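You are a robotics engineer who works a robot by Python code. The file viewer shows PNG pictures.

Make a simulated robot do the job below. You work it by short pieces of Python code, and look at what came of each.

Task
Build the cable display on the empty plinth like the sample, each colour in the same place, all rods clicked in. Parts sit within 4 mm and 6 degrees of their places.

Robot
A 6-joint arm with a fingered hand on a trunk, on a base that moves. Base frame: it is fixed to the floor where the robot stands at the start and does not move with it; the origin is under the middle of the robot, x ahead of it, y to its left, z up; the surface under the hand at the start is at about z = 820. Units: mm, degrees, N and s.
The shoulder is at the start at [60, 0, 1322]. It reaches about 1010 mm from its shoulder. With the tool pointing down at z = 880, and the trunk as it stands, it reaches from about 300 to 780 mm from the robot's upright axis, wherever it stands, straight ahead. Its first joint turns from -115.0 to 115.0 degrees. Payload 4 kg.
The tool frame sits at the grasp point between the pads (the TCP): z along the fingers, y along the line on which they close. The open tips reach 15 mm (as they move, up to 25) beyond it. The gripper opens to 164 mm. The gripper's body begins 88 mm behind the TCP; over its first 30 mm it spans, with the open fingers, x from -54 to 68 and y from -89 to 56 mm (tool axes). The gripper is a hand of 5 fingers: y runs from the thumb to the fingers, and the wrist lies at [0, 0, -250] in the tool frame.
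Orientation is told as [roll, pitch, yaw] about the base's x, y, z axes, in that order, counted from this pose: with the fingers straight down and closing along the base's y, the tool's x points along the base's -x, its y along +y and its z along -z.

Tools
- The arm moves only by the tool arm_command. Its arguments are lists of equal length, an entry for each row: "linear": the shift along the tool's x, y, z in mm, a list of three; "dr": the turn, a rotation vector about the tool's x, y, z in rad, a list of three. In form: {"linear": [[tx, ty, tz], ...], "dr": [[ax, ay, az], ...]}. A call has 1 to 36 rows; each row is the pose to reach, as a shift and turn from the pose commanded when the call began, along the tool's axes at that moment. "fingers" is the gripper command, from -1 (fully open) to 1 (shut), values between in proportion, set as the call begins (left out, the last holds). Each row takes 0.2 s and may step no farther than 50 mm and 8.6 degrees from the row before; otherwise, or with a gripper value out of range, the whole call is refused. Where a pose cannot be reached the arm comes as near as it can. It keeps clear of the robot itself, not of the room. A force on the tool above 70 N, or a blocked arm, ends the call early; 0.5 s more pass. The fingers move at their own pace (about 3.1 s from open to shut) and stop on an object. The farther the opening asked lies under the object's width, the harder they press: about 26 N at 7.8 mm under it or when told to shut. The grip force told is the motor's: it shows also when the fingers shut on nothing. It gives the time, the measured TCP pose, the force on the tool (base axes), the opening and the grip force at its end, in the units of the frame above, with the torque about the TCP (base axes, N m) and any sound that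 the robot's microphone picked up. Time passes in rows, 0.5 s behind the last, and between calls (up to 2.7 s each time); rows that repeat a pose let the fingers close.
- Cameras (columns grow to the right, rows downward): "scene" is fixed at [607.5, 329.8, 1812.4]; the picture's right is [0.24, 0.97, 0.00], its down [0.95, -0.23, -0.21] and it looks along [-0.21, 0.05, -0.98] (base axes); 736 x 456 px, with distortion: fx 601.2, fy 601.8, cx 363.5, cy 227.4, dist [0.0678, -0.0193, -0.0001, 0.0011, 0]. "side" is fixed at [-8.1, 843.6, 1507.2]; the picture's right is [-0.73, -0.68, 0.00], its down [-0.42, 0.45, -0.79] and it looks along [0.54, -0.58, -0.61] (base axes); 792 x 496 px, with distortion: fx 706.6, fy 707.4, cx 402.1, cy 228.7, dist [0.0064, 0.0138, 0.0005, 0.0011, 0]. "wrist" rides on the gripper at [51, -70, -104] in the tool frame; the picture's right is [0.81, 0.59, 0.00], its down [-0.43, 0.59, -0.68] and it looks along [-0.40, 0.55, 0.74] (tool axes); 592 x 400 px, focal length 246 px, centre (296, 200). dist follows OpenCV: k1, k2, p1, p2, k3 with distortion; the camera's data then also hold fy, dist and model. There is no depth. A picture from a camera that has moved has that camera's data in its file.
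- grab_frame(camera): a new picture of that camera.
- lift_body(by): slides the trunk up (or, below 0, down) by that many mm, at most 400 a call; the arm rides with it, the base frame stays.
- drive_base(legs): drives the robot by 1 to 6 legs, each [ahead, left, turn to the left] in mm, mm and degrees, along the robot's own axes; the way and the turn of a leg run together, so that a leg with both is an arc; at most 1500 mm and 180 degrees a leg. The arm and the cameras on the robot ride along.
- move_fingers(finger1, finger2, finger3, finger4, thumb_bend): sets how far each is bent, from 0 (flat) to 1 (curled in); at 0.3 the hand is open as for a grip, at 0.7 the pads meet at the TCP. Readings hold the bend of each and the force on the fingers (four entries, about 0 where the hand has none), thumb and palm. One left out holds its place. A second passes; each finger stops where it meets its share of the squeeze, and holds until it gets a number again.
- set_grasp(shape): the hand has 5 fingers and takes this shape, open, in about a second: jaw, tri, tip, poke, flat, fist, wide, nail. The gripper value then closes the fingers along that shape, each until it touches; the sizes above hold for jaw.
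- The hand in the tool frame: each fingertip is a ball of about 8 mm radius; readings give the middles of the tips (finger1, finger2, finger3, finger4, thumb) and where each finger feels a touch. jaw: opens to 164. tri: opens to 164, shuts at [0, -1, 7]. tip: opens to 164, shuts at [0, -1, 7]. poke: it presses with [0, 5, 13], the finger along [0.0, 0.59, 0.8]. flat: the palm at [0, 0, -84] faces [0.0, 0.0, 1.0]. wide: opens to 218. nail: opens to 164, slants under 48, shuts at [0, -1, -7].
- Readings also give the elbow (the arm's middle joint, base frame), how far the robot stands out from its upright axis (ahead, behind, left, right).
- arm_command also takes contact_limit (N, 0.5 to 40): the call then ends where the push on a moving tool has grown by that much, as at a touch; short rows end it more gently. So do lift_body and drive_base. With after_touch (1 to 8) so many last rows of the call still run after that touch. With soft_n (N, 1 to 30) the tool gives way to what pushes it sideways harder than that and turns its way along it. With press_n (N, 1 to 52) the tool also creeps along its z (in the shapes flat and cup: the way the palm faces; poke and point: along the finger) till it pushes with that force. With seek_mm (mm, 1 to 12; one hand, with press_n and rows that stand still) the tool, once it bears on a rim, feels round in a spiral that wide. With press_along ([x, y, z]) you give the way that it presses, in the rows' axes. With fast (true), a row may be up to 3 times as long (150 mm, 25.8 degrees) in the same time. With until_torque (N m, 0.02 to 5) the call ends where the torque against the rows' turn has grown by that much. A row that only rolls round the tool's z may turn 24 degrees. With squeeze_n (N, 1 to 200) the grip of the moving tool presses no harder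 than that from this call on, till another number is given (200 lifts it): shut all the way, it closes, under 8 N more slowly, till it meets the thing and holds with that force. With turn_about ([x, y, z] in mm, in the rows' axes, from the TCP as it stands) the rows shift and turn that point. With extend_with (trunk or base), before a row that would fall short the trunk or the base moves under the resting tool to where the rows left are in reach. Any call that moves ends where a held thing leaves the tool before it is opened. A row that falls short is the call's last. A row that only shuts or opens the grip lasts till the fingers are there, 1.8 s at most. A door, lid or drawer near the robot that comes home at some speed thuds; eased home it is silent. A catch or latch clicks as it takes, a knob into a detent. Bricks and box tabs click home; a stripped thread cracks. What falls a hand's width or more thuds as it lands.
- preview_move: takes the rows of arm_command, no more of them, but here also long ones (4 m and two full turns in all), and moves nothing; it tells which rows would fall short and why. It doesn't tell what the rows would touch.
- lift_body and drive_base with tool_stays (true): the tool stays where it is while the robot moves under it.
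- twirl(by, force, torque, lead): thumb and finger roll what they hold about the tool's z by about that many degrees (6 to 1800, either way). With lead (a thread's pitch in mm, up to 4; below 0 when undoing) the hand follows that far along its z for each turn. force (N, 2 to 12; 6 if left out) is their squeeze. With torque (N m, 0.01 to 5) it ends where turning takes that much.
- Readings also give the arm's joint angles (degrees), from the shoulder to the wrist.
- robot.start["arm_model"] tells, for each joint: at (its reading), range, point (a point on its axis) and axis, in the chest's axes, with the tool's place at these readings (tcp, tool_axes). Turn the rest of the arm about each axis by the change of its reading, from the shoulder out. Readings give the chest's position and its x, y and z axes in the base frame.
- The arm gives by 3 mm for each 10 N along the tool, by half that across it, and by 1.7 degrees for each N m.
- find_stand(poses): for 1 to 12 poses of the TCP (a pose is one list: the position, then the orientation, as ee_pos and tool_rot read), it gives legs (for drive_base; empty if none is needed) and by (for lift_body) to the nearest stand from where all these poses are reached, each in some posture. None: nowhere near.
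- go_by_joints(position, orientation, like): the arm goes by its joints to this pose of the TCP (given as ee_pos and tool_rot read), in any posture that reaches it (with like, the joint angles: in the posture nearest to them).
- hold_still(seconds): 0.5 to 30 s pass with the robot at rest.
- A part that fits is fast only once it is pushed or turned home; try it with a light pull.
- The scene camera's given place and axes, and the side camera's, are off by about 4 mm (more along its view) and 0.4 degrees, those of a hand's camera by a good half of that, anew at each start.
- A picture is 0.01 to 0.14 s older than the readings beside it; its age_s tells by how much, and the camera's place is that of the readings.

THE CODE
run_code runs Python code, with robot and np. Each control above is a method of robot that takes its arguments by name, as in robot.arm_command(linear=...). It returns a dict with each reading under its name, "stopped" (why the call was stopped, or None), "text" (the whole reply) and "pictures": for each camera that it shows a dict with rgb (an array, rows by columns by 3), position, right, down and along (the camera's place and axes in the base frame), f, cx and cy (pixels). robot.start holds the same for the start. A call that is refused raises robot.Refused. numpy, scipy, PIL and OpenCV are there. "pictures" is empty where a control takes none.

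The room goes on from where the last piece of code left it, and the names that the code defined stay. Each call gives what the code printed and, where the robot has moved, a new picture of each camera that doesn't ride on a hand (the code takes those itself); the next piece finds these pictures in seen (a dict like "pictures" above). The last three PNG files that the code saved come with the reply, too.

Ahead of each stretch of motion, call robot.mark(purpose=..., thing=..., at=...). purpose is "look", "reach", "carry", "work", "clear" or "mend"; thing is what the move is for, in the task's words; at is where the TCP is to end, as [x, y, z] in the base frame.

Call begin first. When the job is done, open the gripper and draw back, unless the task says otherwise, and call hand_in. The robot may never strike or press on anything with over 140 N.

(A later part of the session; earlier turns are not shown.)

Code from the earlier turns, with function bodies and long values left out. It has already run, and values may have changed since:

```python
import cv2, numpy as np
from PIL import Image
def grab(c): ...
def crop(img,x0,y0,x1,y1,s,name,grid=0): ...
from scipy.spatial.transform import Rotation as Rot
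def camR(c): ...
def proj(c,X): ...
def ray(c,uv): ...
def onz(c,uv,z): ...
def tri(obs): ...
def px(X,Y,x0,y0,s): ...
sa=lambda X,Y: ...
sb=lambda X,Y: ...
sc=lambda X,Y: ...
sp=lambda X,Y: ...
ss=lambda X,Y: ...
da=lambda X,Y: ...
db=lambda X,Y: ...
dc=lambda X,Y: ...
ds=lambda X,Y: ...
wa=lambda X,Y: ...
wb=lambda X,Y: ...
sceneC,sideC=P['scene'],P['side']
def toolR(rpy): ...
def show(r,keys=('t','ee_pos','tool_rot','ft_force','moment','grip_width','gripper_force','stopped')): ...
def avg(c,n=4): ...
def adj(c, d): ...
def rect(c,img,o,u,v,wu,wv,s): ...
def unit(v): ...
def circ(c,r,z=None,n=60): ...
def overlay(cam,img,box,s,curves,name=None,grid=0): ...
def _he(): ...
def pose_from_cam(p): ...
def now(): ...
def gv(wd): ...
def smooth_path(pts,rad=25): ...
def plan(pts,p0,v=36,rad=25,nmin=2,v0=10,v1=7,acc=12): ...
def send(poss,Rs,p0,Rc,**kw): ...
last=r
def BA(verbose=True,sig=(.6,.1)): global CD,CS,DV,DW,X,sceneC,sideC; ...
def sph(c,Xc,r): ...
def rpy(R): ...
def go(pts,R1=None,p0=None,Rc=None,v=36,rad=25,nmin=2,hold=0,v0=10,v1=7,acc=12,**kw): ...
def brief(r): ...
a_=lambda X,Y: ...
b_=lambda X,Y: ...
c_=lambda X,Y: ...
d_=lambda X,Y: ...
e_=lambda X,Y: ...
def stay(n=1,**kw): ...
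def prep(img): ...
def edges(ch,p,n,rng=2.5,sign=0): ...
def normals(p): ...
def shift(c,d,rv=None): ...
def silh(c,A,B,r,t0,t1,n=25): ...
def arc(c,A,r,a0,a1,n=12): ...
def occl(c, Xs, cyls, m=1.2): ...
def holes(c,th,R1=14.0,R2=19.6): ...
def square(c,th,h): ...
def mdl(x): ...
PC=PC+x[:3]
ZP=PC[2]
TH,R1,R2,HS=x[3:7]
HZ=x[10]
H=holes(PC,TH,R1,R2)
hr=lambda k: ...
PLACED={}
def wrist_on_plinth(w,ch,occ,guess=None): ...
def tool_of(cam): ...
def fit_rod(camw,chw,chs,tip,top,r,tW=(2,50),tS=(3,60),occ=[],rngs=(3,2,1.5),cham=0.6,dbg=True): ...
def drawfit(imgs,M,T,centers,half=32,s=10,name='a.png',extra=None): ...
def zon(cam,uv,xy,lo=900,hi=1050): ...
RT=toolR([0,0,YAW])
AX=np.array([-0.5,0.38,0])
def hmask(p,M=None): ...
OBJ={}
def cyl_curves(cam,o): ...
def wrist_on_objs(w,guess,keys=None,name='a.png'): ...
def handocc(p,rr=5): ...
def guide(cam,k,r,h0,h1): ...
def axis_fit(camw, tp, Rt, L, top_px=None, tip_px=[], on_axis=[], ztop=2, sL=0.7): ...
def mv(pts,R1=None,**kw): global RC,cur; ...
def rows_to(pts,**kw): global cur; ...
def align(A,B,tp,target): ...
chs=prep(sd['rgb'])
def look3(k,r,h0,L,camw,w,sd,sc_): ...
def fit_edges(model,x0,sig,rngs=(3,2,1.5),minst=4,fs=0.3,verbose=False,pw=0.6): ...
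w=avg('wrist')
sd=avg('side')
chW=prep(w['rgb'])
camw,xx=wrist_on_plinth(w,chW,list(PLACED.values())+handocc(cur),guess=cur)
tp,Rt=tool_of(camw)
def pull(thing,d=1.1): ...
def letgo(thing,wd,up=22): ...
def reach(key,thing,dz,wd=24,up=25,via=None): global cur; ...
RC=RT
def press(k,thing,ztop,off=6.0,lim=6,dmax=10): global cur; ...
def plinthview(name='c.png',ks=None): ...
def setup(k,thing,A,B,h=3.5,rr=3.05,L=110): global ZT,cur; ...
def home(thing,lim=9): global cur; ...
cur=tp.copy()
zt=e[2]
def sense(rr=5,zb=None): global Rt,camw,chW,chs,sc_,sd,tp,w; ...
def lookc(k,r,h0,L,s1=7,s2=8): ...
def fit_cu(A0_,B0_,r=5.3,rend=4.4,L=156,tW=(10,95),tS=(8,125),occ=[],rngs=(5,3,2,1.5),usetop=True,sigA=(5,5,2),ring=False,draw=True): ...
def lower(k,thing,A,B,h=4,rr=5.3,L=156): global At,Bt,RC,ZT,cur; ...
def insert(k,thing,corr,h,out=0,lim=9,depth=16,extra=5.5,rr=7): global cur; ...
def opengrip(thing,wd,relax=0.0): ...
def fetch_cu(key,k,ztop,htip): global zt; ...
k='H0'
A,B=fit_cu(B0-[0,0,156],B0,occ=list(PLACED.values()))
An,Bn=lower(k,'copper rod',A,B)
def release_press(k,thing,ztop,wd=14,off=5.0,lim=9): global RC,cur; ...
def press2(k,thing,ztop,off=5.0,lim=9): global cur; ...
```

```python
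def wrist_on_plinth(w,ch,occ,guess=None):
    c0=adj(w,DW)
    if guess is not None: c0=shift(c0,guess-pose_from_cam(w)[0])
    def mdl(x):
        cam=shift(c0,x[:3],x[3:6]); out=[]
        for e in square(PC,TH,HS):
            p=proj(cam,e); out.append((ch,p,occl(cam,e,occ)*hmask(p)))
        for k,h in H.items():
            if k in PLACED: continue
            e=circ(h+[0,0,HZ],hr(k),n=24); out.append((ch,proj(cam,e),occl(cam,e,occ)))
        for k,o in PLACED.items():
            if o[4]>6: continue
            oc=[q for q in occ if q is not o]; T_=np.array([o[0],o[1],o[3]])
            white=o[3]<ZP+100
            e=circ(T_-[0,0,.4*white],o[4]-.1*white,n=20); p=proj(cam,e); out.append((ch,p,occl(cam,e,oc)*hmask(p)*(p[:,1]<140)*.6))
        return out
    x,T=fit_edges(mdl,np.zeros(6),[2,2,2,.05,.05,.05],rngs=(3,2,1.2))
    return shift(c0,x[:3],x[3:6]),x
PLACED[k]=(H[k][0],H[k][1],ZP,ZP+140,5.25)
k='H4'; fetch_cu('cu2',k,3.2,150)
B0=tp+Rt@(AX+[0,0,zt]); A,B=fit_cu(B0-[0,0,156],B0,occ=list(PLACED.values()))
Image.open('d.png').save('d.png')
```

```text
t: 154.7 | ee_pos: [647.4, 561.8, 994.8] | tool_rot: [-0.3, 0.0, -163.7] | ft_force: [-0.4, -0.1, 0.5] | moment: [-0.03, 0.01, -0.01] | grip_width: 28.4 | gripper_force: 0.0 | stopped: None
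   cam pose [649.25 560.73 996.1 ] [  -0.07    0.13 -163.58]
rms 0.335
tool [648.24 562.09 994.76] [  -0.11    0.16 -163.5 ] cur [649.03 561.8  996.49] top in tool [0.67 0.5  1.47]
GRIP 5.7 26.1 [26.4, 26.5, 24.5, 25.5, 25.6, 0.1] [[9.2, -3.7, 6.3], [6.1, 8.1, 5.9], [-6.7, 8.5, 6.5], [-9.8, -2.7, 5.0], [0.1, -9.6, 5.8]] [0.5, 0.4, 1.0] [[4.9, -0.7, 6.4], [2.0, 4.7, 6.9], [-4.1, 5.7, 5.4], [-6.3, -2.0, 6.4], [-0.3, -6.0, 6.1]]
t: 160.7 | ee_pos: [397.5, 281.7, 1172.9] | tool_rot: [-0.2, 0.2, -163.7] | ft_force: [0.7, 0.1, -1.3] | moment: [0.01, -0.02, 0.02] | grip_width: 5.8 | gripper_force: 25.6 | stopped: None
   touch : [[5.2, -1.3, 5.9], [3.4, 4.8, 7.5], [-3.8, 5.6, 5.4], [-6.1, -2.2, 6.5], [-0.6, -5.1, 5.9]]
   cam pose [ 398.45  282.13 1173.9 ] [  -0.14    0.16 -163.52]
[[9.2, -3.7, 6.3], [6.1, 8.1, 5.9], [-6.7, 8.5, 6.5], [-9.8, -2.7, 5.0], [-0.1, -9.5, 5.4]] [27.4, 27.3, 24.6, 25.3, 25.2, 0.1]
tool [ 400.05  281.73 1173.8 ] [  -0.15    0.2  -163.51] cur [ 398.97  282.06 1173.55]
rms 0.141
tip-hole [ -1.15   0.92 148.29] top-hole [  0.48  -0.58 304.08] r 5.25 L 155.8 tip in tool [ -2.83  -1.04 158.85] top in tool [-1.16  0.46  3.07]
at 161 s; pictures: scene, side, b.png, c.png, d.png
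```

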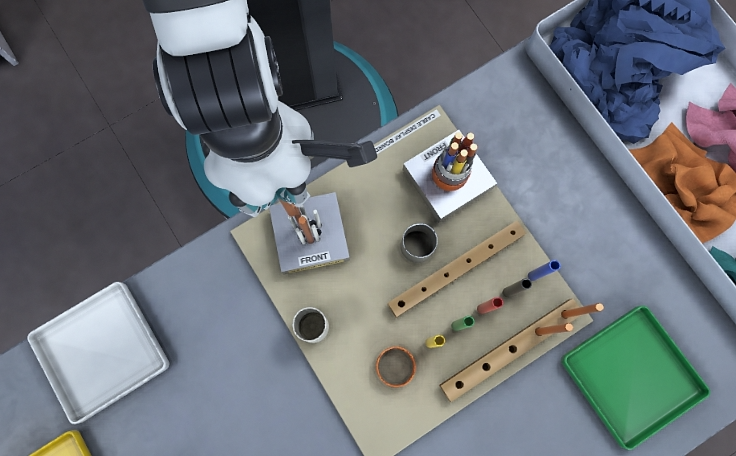

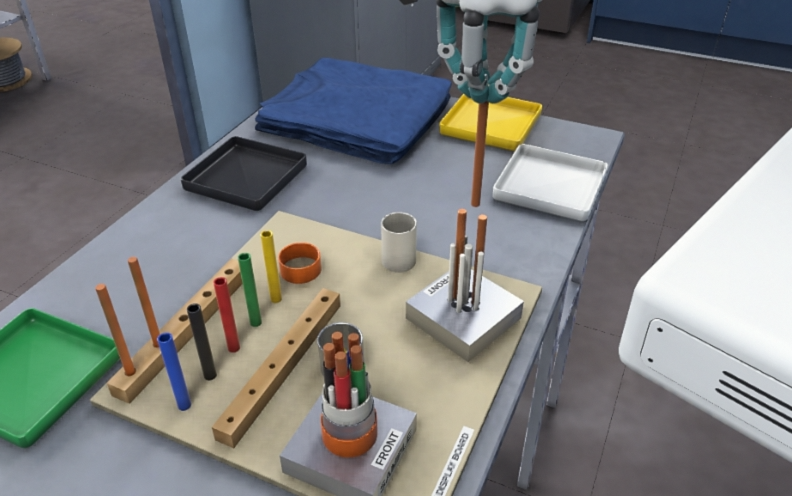

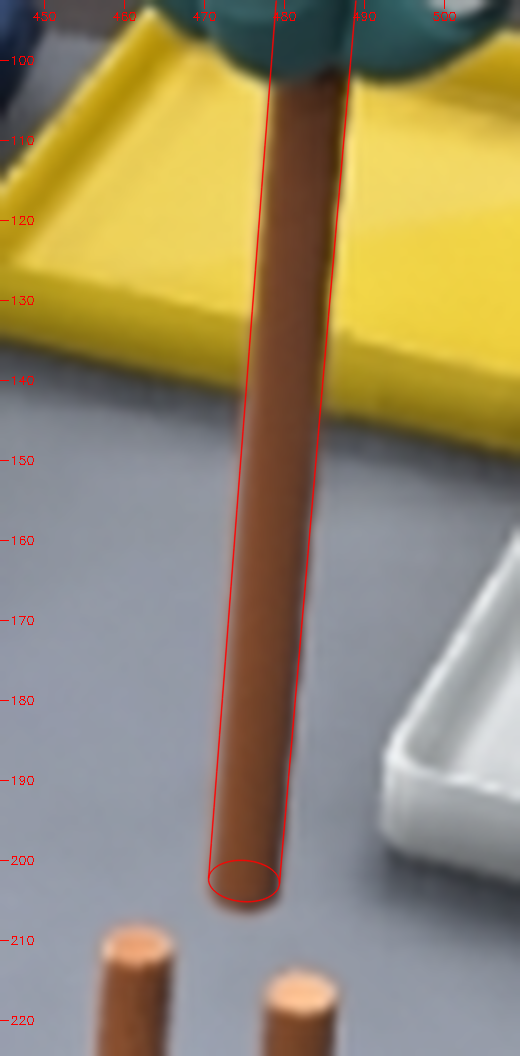

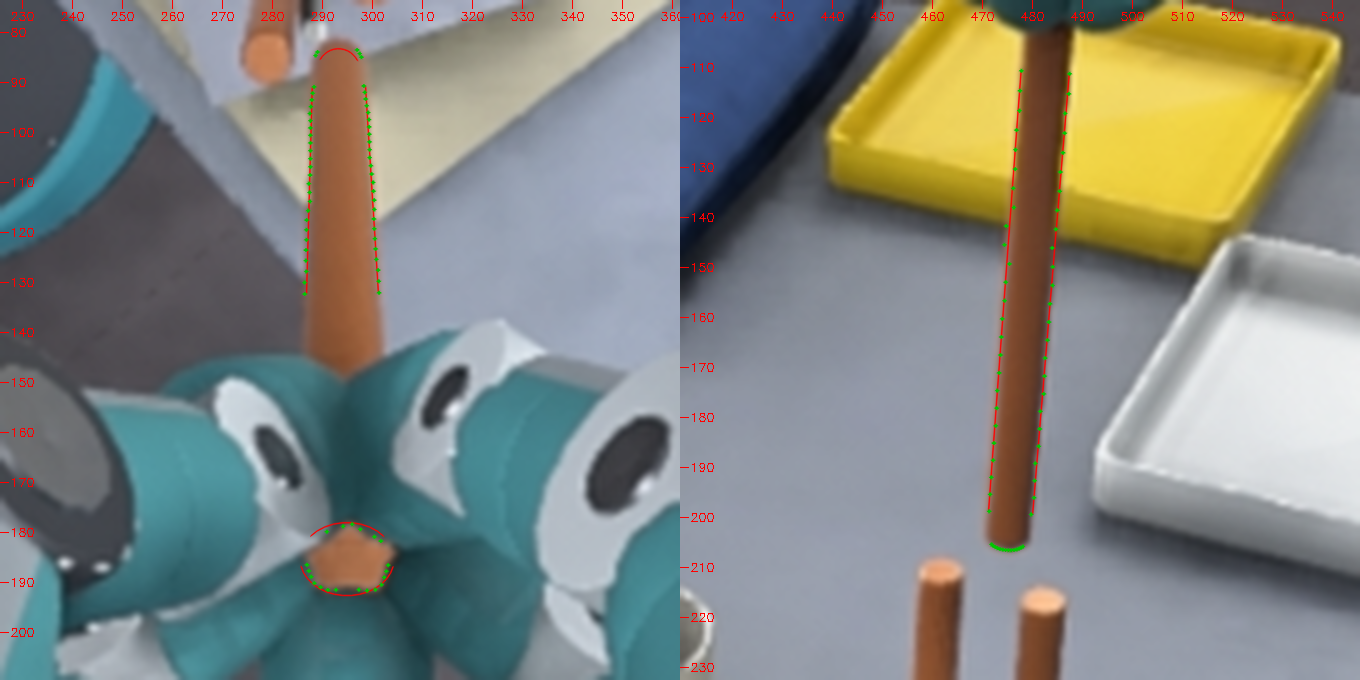

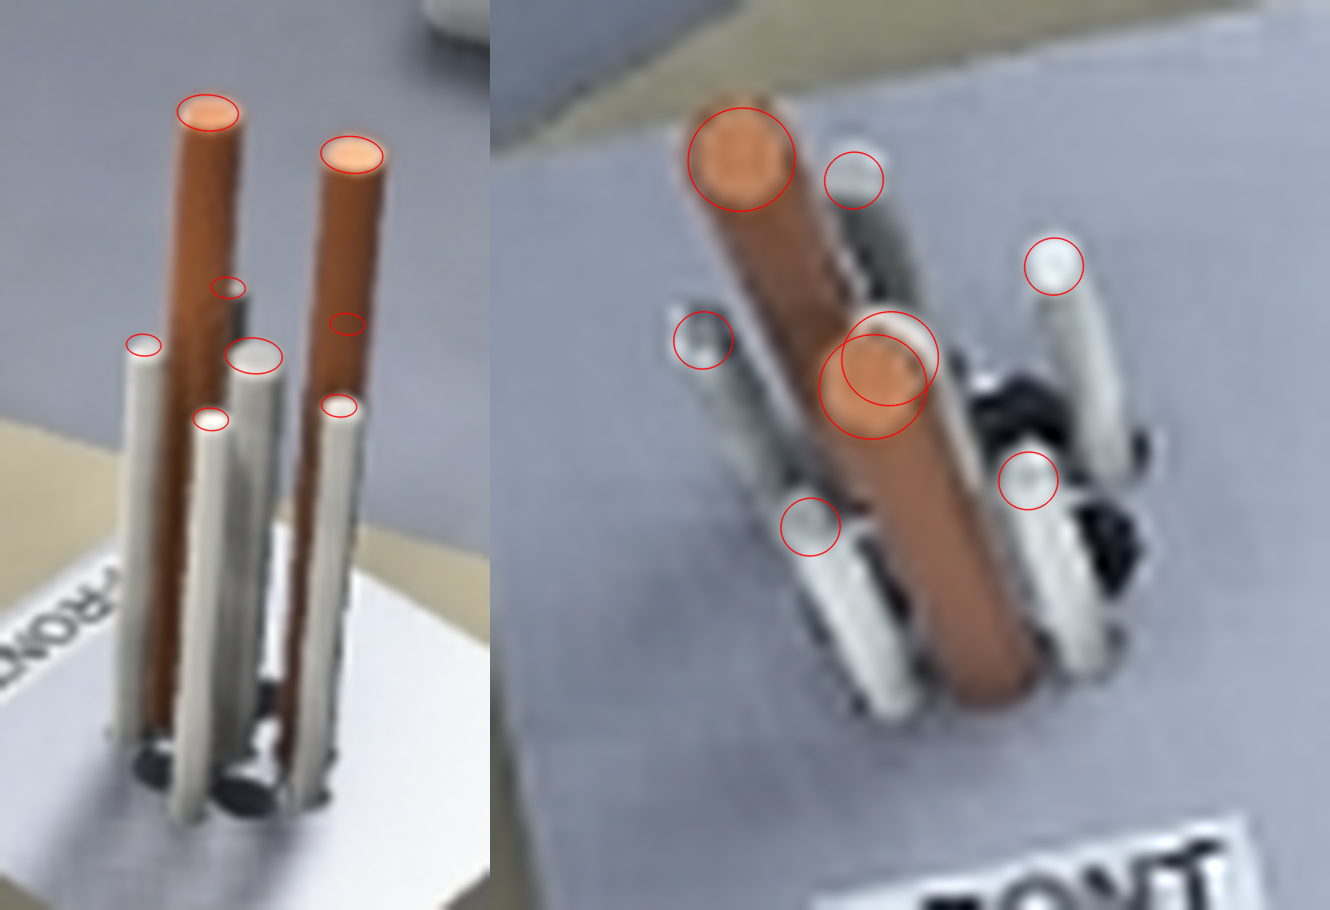

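```python
def fit_cu(A0_,B0_,r=5.25,L=155.7,tW=(10,95),tS=(8,125),occ=[],rngs=(5,3,2,1.5),usetop=True,sigA=(5,5,2),rendW=5.2,rendS=4.4,draw=True):
    global camw,tp
    def geo(x):
        A=A0_+x[:3]; B=B0_+np.r_[x[3:5],x[2]+x[6]]; return A,B,r+x[5]
    def mdl(x):
        A,B,rr=geo(x); out=[]; cw=shift(camw,x[7:10])
        for cam,ch,tt,re in((cw,chW,tW,rendW),(sideC,chs,tS,rendS)):
            for e in silh(cam,A,B,rr,*tt): out.append((ch,proj(cam,e),occl(cam,e,occ)))
            e=arc(cam,A,re,-60,60,n=20); out.append((ch,proj(cam,e),occl(cam,e,occ)))
        if usetop:
            out.append((chW,proj(cw,arc(cw,B,rr-0.1,-50,50,n=10)),None)); out.append((chW,proj(cw,arc(cw,B,rr-0.1,100,260,n=16)),None))
        return out
    x,T=fit_edges(mdl,np.zeros(10),list(sigA)+[1,1,.3,.5,.7,.7,.7],rngs=rngs,verbose=True)
    A,B,rr=geo(x); M=mdl(x)
    camw=shift(camw,x[7:10]); tp=tp+x[7:10]; print('cam shift',x[7:10])
    if draw: drawfit([(w['rgb'],chW),(sd['rgb'],chs)],M,T,[proj(camw,A+(B-A)*.7)[0],proj(sideC,A+(B-A)*.35)[0]],half=68,s=5,name='c.png')
    print('tip-hole',A-H[k],'top-hole',B-H[k],'r',round(rr,2),'L',np.linalg.norm(B-A).round(2),'tip in tool',Rt.T@(A-tp),'top in tool',Rt.T@(B-tp))
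    return A,B
A,B=fit_cu(A,B,occ=list(PLACED.values()),usetop=False,rngs=(3,2,1.5),sigA=(2,2,1))
An,Bn=lower(k,'copper rod',A,B,h=3.5)
```

```text
rms 0.098
cam shift [-0.39 -0.64  0.18]
tip-hole [ -1.26   1.22 148.58] top-hole [  0.35  -0.65 304.36] r 5.24 L 155.8 tip in tool [ -2.3   -1.87 158.75] top in tool [-0.75 -0.02  2.97]
move [  -0.38    0.69 -145.05] 158.77519747739254 turn 0.9080977472725376
t: 163.3 | ee_pos: [396.5, 283.1, 1028.1] | tool_rot: [0.4, 0.3, -163.7] | ft_force: [0.1, -0.5, -1.5] | moment: [-0.02, 0.01, 0.01] | grip_width: 5.9 | gripper_force: 26.2 | stopped: None
   touch : [[4.3, -0.5, 6.0], [2.8, 5.5, 7.4], [-3.8, 4.5, 6.7], [-6.0, -2.5, 6.2], [-0.7, -5.0, 5.7]]
   cam pose [ 398.05  283.26 1028.26] [   0.62    0.23 -163.54]
tool [ 399.68  282.48 1029.7 ] [   0.58    0.24 -163.53] cur [ 399.29  281.78 1028.92]
predicted tip-hole [-0.55  0.72  4.28] top-hole [  0.37   0.7  160.08]
at 163 s; pictures: scene, side, c.png, a.png, b.png
```

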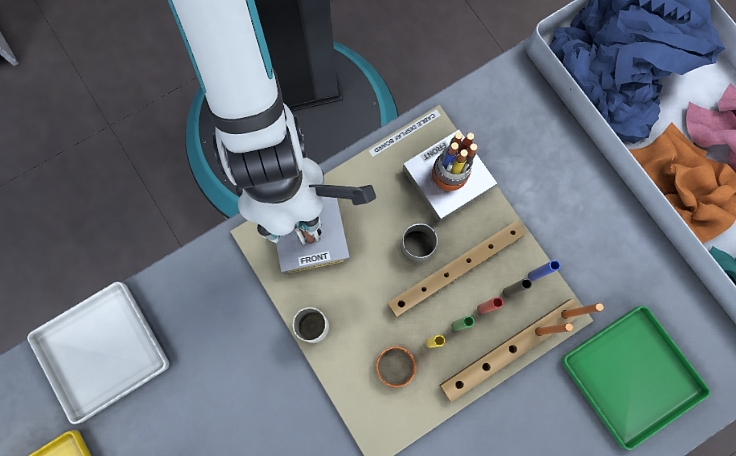

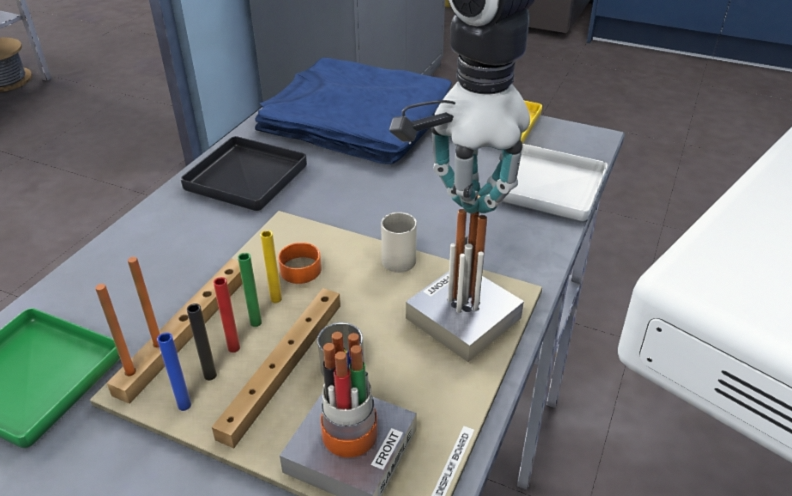

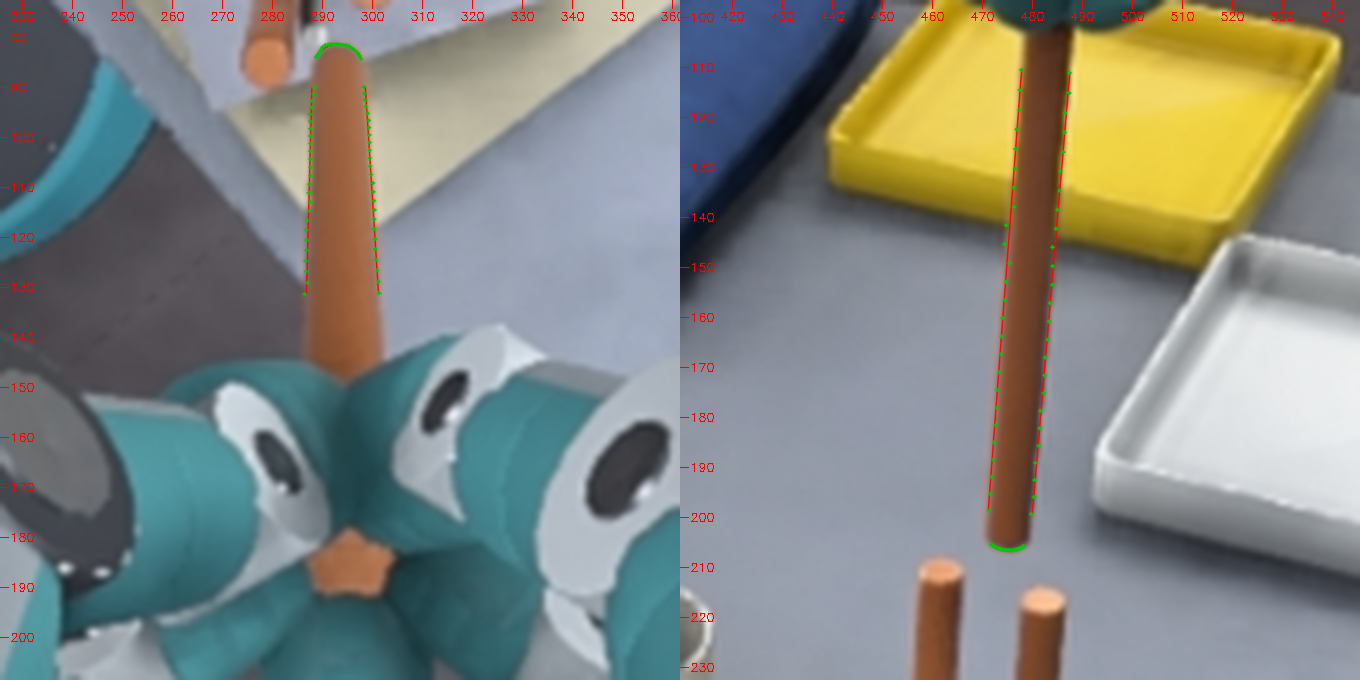

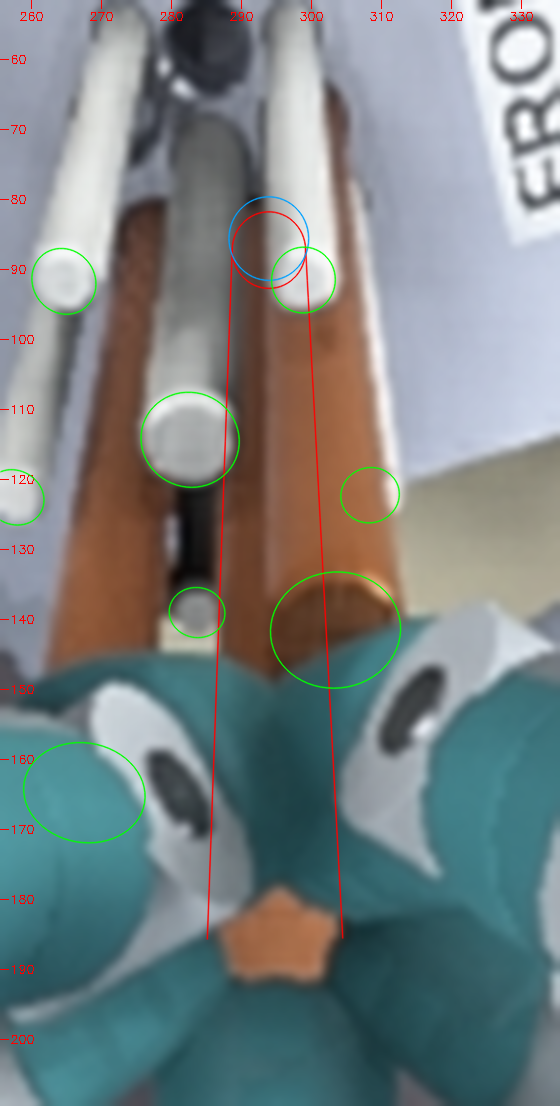

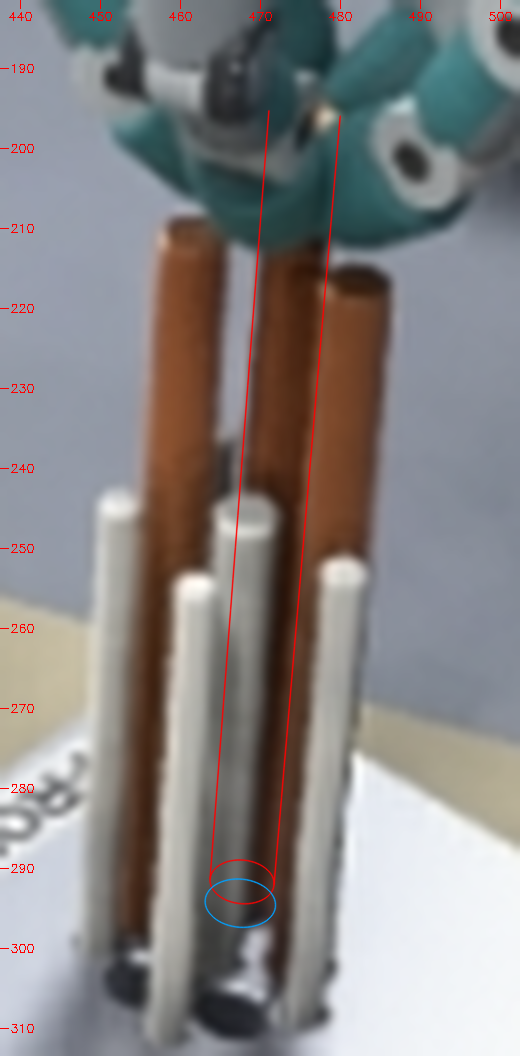

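```python
r=insert(k,'copper rod',-(An-H[k])[:2],An[2]-ZP,out=0,lim=3.5,depth=8,extra=3)
An=tp+Rt@At; print('tip-hole',An-H[k]); lookc(k,5.3,0,An[2]+156-ZP)
```

```text
STOPPED stopped in row 7: the force on the tool changed by as much as was asked; the commanded pose now lies on the row's line, as far along as the tool got
t: 165.1 | ee_pos: [397.8, 281.9, 1019.3] | tool_rot: [0.4, 0.3, -163.7] | ft_force: [0.0, -0.6, 1.6] | moment: [0.01, 0.0, -0.01] | grip_width: 5.9 | gripper_force: 26.2 | stopped: stopped in row 7: the force on the tool changed by as much as was asked; the commanded pose now lies on the row's line, as far along as the tool got
   touch : [[4.9, -0.9, 7.1], [3.2, 4.3, 7.7], [-3.4, 4.7, 6.8], [-6.1, -1.8, 6.3], [-0.1, -5.8, 6.1]]
   stopped in row 7 : the force on the tool changed by as much as was asked; the commanded pose now lies on the row's line, as far along as the tool got
   cam pose [ 398.06  281.27 1021.17] [   0.58    0.28 -163.57]
[29.7, 29.4, 24.3, 26.5, 24.8, 0.0]
tool [ 399.53  281.6  1022.17] [   0.56    0.29 -163.56] cur [ 400.23  281.76 1021.02]
went down 7.527320003629143 of 12.280841886724602
tip-hole [-0.58 -0.07 -3.25]
at 166 s; pictures: scene, side, a.png, b.png
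```

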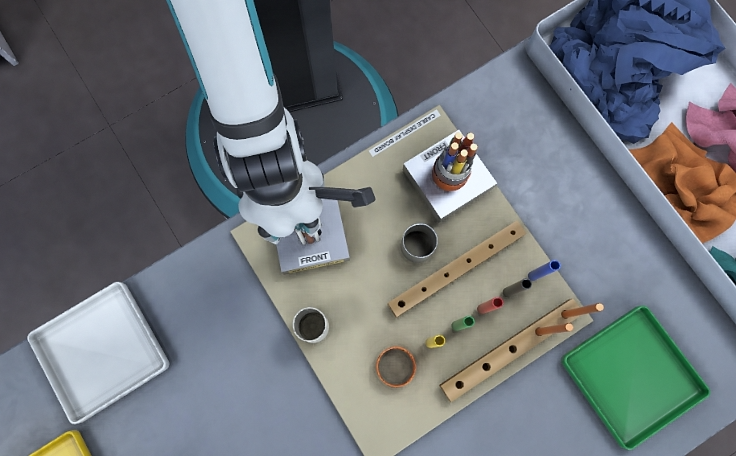

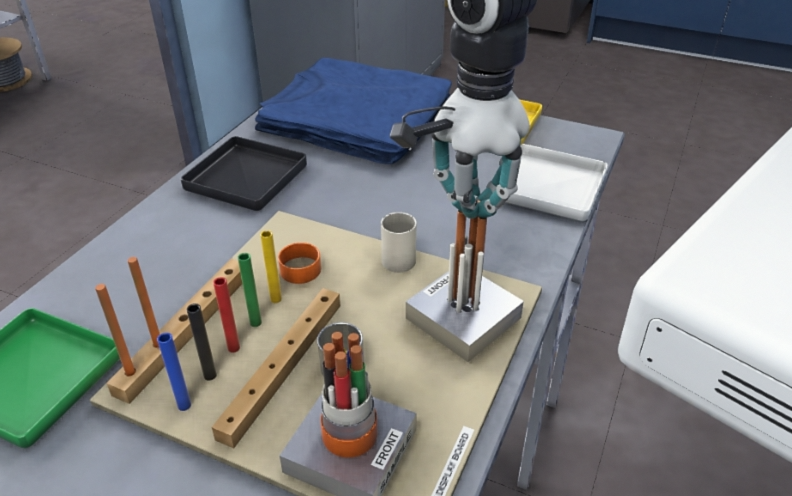

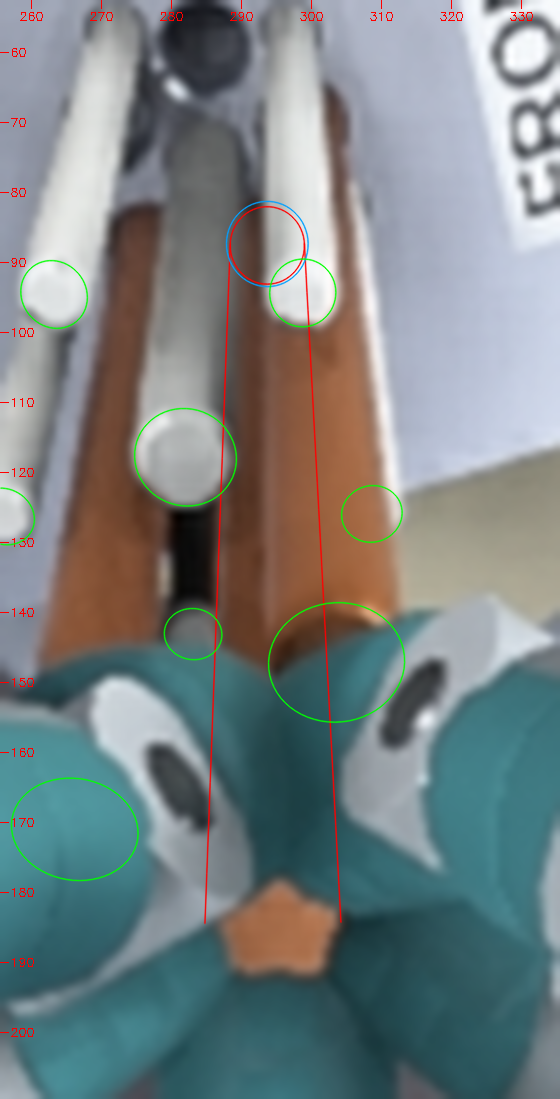

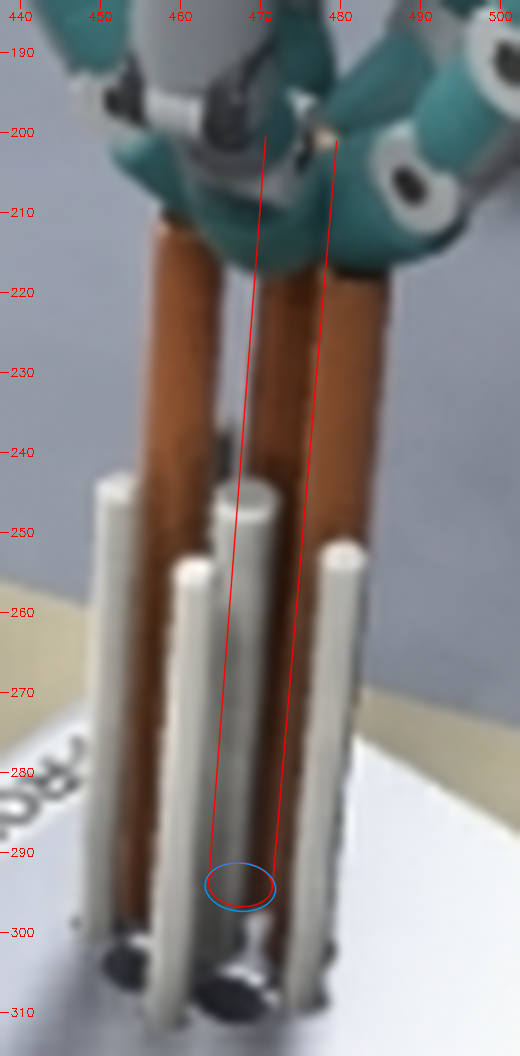

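```python
robot.mark(purpose='work',thing='copper rod',at=cur.round(1).tolist())
r=rows_to([cur+[0,0,0.4]]*2,fingers=gv(13.5)); brief(r); print(r['fingertips'])
sense(7); cur=tp.copy(); lookc(k,5.3,0,140)
```

```text
t: 167.1 | ee_pos: [398.2, 281.6, 1019.6] | tool_rot: [0.4, 0.3, -163.7] | ft_force: [0.5, -1.3, 1.4] | moment: [-0.01, 0.0, 0.0] | grip_width: 12.6 | gripper_force: 0.1 | stopped: None
   touch : [[7.8, -6.7, 12.7], None, None, [-10.8, -7.6, 12.4], None]
   cam pose [ 398.47  280.95 1021.48] [   0.59    0.28 -163.57]
[[11.4, -2.7, 4.9], [8.3, 11.0, 5.7], [-7.9, 11.5, 5.9], [-12.6, -3.8, 5.9], [0.4, -13.2, 6.1]]
tool [ 399.88  281.11 1022.39] [   0.57    0.3  -163.56] cur [ 399.53  281.6  1022.57]
at 167 s; pictures: scene, side, a.png, b.png
```

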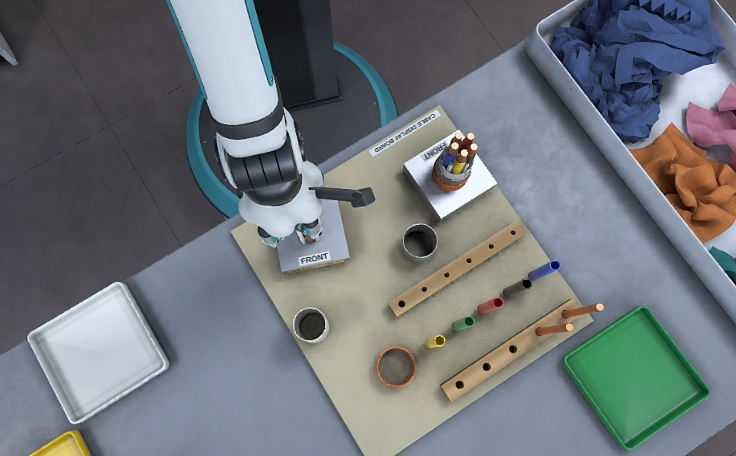

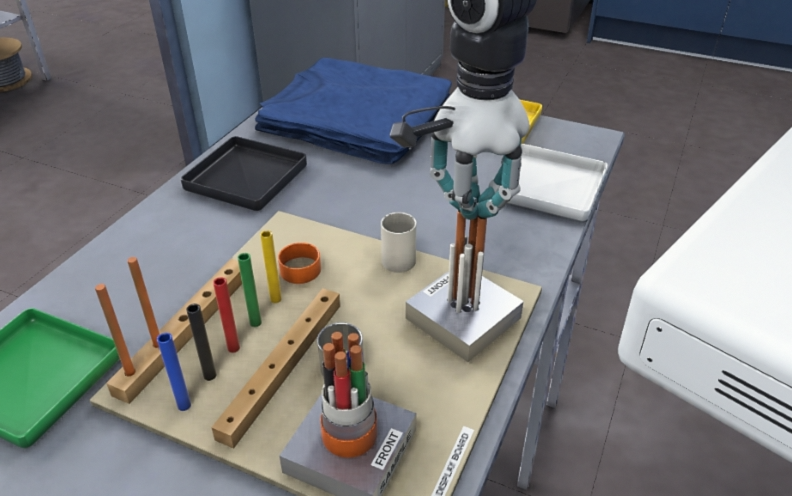

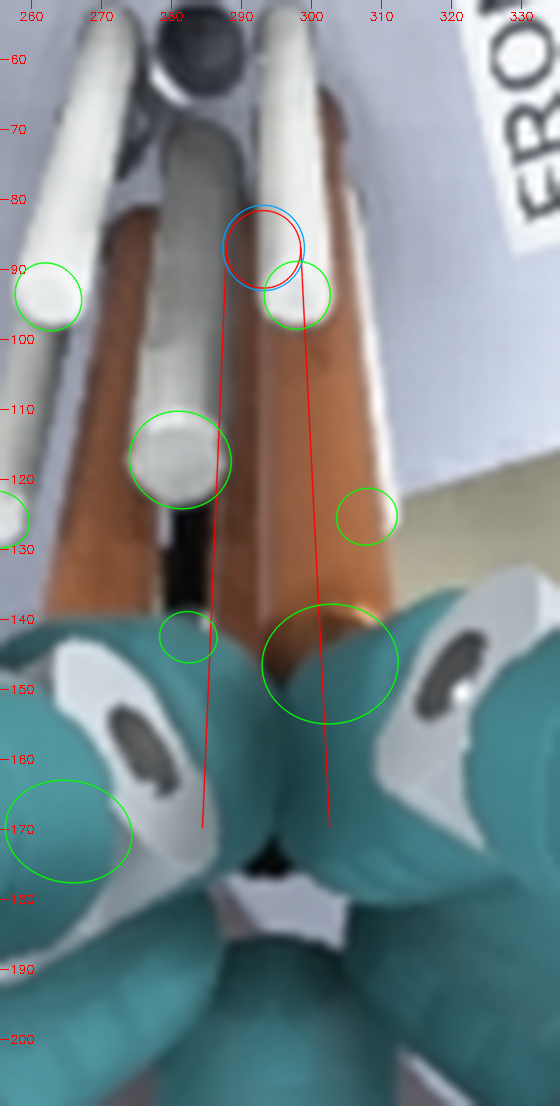

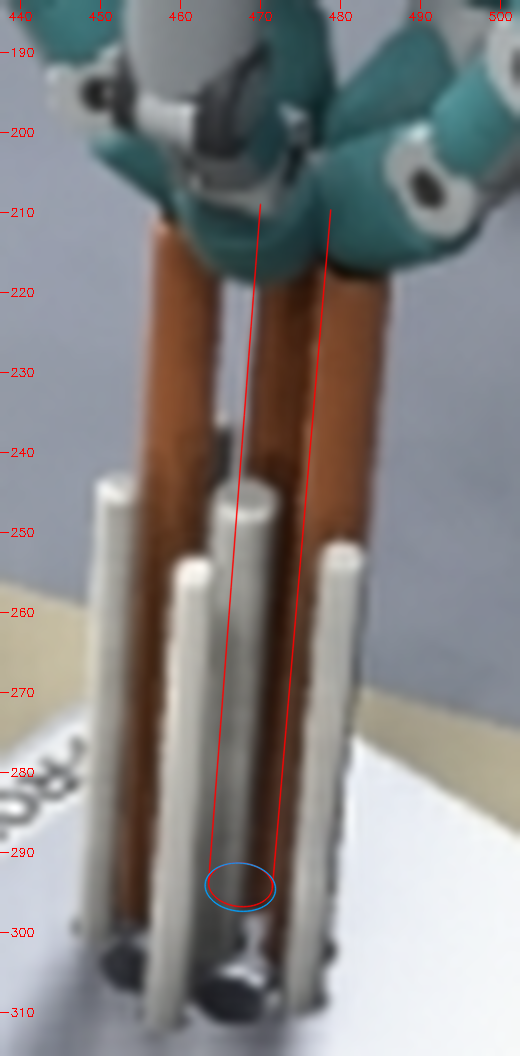

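```python
def press3(k,thing,ztop,off=6.5,lim=9):
    global cur,RC
    t=np.r_[(H[k]+unit(H[k]-PC)*off-RT@AX)[:2],ztop+20.5]
    robot.mark(purpose='work',thing=thing,at=np.r_[t[:2],ztop+15].round(1).tolist())
    pts=[np.r_[cur[:2],max(cur[2]+2,t[2]-1)],t,t+[0,0,-1.5]]+[t+[0,0,-d] for d in np.arange(3,12.1,1.5)]
    r=send(pts,[RT]*len(pts),cur,RC,contact_limit=lim,fingers=gv(2.5)); RC=RT; cur=np.r_[t[:2],now()[0][2]]; brief(r); print(r['fingertips'])
    sense(7); cur=tp.copy(); print('tool over seated top',tp[2]-ztop); lookc(k,5.3,0,140)
    return r
r=press3(k,'copper rod',ZP+140)
```

```text
t: 169.2 | ee_pos: [398.9, 278.1, 1022.3] | tool_rot: [-0.3, 0.0, -163.7] | ft_force: [0.1, 1.9, 2.4] | moment: [0.03, 0.03, 0.01] | grip_width: 0.2 | gripper_force: 5.3 | stopped: stopped in row 8: the force on the tool changed by as much as was asked; the commanded pose now lies on the row's line, as far along as the tool got
   heard : snap
   stopped in row 8 : the force on the tool changed by as much as was asked; the commanded pose now lies on the row's line, as far along as the tool got
   cam pose [ 399.52  278.37 1022.48] [  -0.22    0.07 -163.62]
[[9.1, -2.4, 8.2], [4.5, 5.6, 10.2], [-5.2, 7.6, 8.0], [-10.5, -3.4, 8.6], [0.1, -7.4, 7.8]]
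tool [ 400.84  277.25 1024.  ] [  -0.26    0.09 -163.62] cur [ 400.82  275.83 1022.48]
tool over seated top 17.353950168749066
at 169 s; pictures: scene, side, a.png, b.png
```

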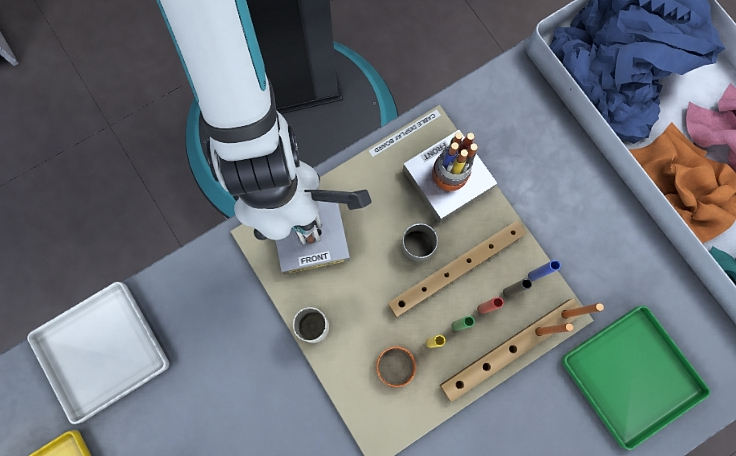

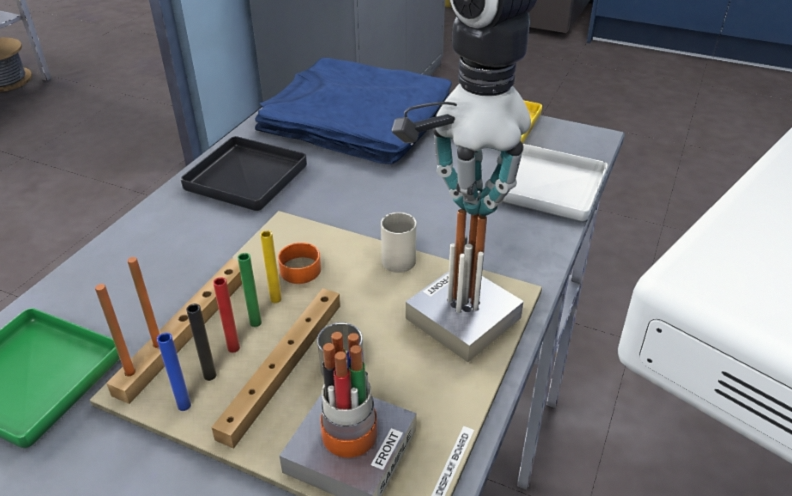

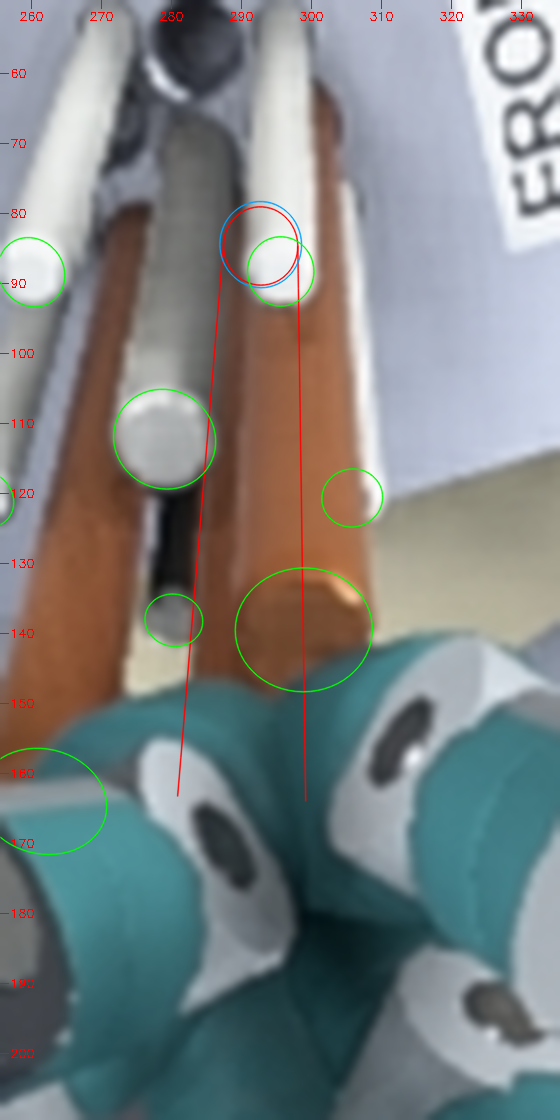

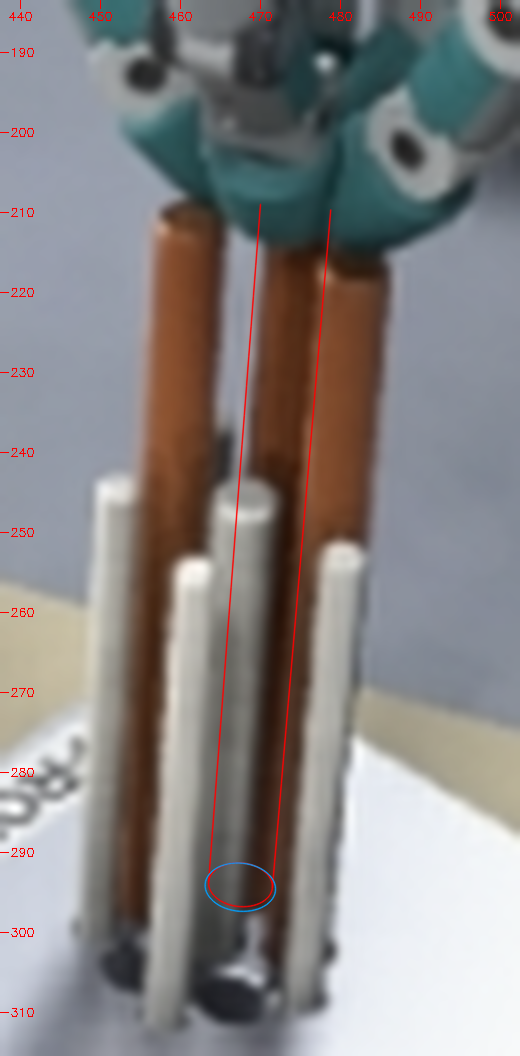

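```python
PLACED[k]=(H[k][0],H[k][1],ZP,ZP+140,5.25)
key='cu3'; k='H2'; g=OBJ[key]['B']
e=reach(key,'copper rod',4.0,wd=28,via=[np.r_[cur[:2],1052],g+[-8,-5,60]])
plinthview('c.png')
def selfcheck(key):
    # place of the rod relative to the camera from this rod alone (top face, edges, foot)
    w=avg('wrist'); ch=prep(w['rgb']); o=OBJ[key]; c0=adj(w,DW); c0=shift(c0,cur-pose_from_cam(w)[0])
    def mdl(x):
        cam=shift(c0,x[:3]); B=o['B']+np.r_[x[3:5],0]; A=o['A']; L=np.linalg.norm(B-A); r=o['r']+x[5]
        cs=silh(cam,A,B,r,3,L*.6,n=20)+silh(cam,A,B,r,L-12,L-3,n=6)+[arc(cam,B,r-.1,-60,60,n=14),arc(cam,B,r-.1,100,260,n=18),arc(cam,A,r+.3,-70,70,n=14)]
        return [(ch,proj(cam,e_),None) for e_ in cs]
    x,T=fit_edges(mdl,np.zeros(6),[2,2,1.5,.4,.4,.3],rngs=(3,2,1.5))
    cam=shift(c0,x[:3]); t_,R_=tool_of(cam); B=o['B']+np.r_[x[3:5],0]
    print('self: top in tool',R_.T@(B-t_)-AX,'top px',proj(cam,B)[0],'readings z',last['ee_pos'][2]+1.5-o['B'][2],now()[0][2]+.6-o['B'][2])
    return R_.T@(B-t_)-AX
e2=selfcheck(key)
```

```text
t: 172.9 | ee_pos: [631.7, 607.8, 995.0] | tool_rot: [-0.2, 0.0, -163.7] | ft_force: [0.1, -0.2, -0.2] | moment: [0.02, 0.02, 0.01] | grip_width: 27.5 | gripper_force: 0.1 | stopped: None
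   cam pose [633.85 607.81 997.62] [  -0.1     0.07 -163.5 ]
rms 0.361
tool [632.62 607.73 995.75] [  -0.14    0.05 -163.53] cur [632.93 608.87 997.3 ] top in tool [ 0.62 -1.    2.45]
self: top in tool [ 0.79 -1.46  1.85] top px [295.39 183.92] readings z 3.198192879073531 4.915589197936924
at 173 s; pictures: scene, side, a.png, b.png, c.png
```

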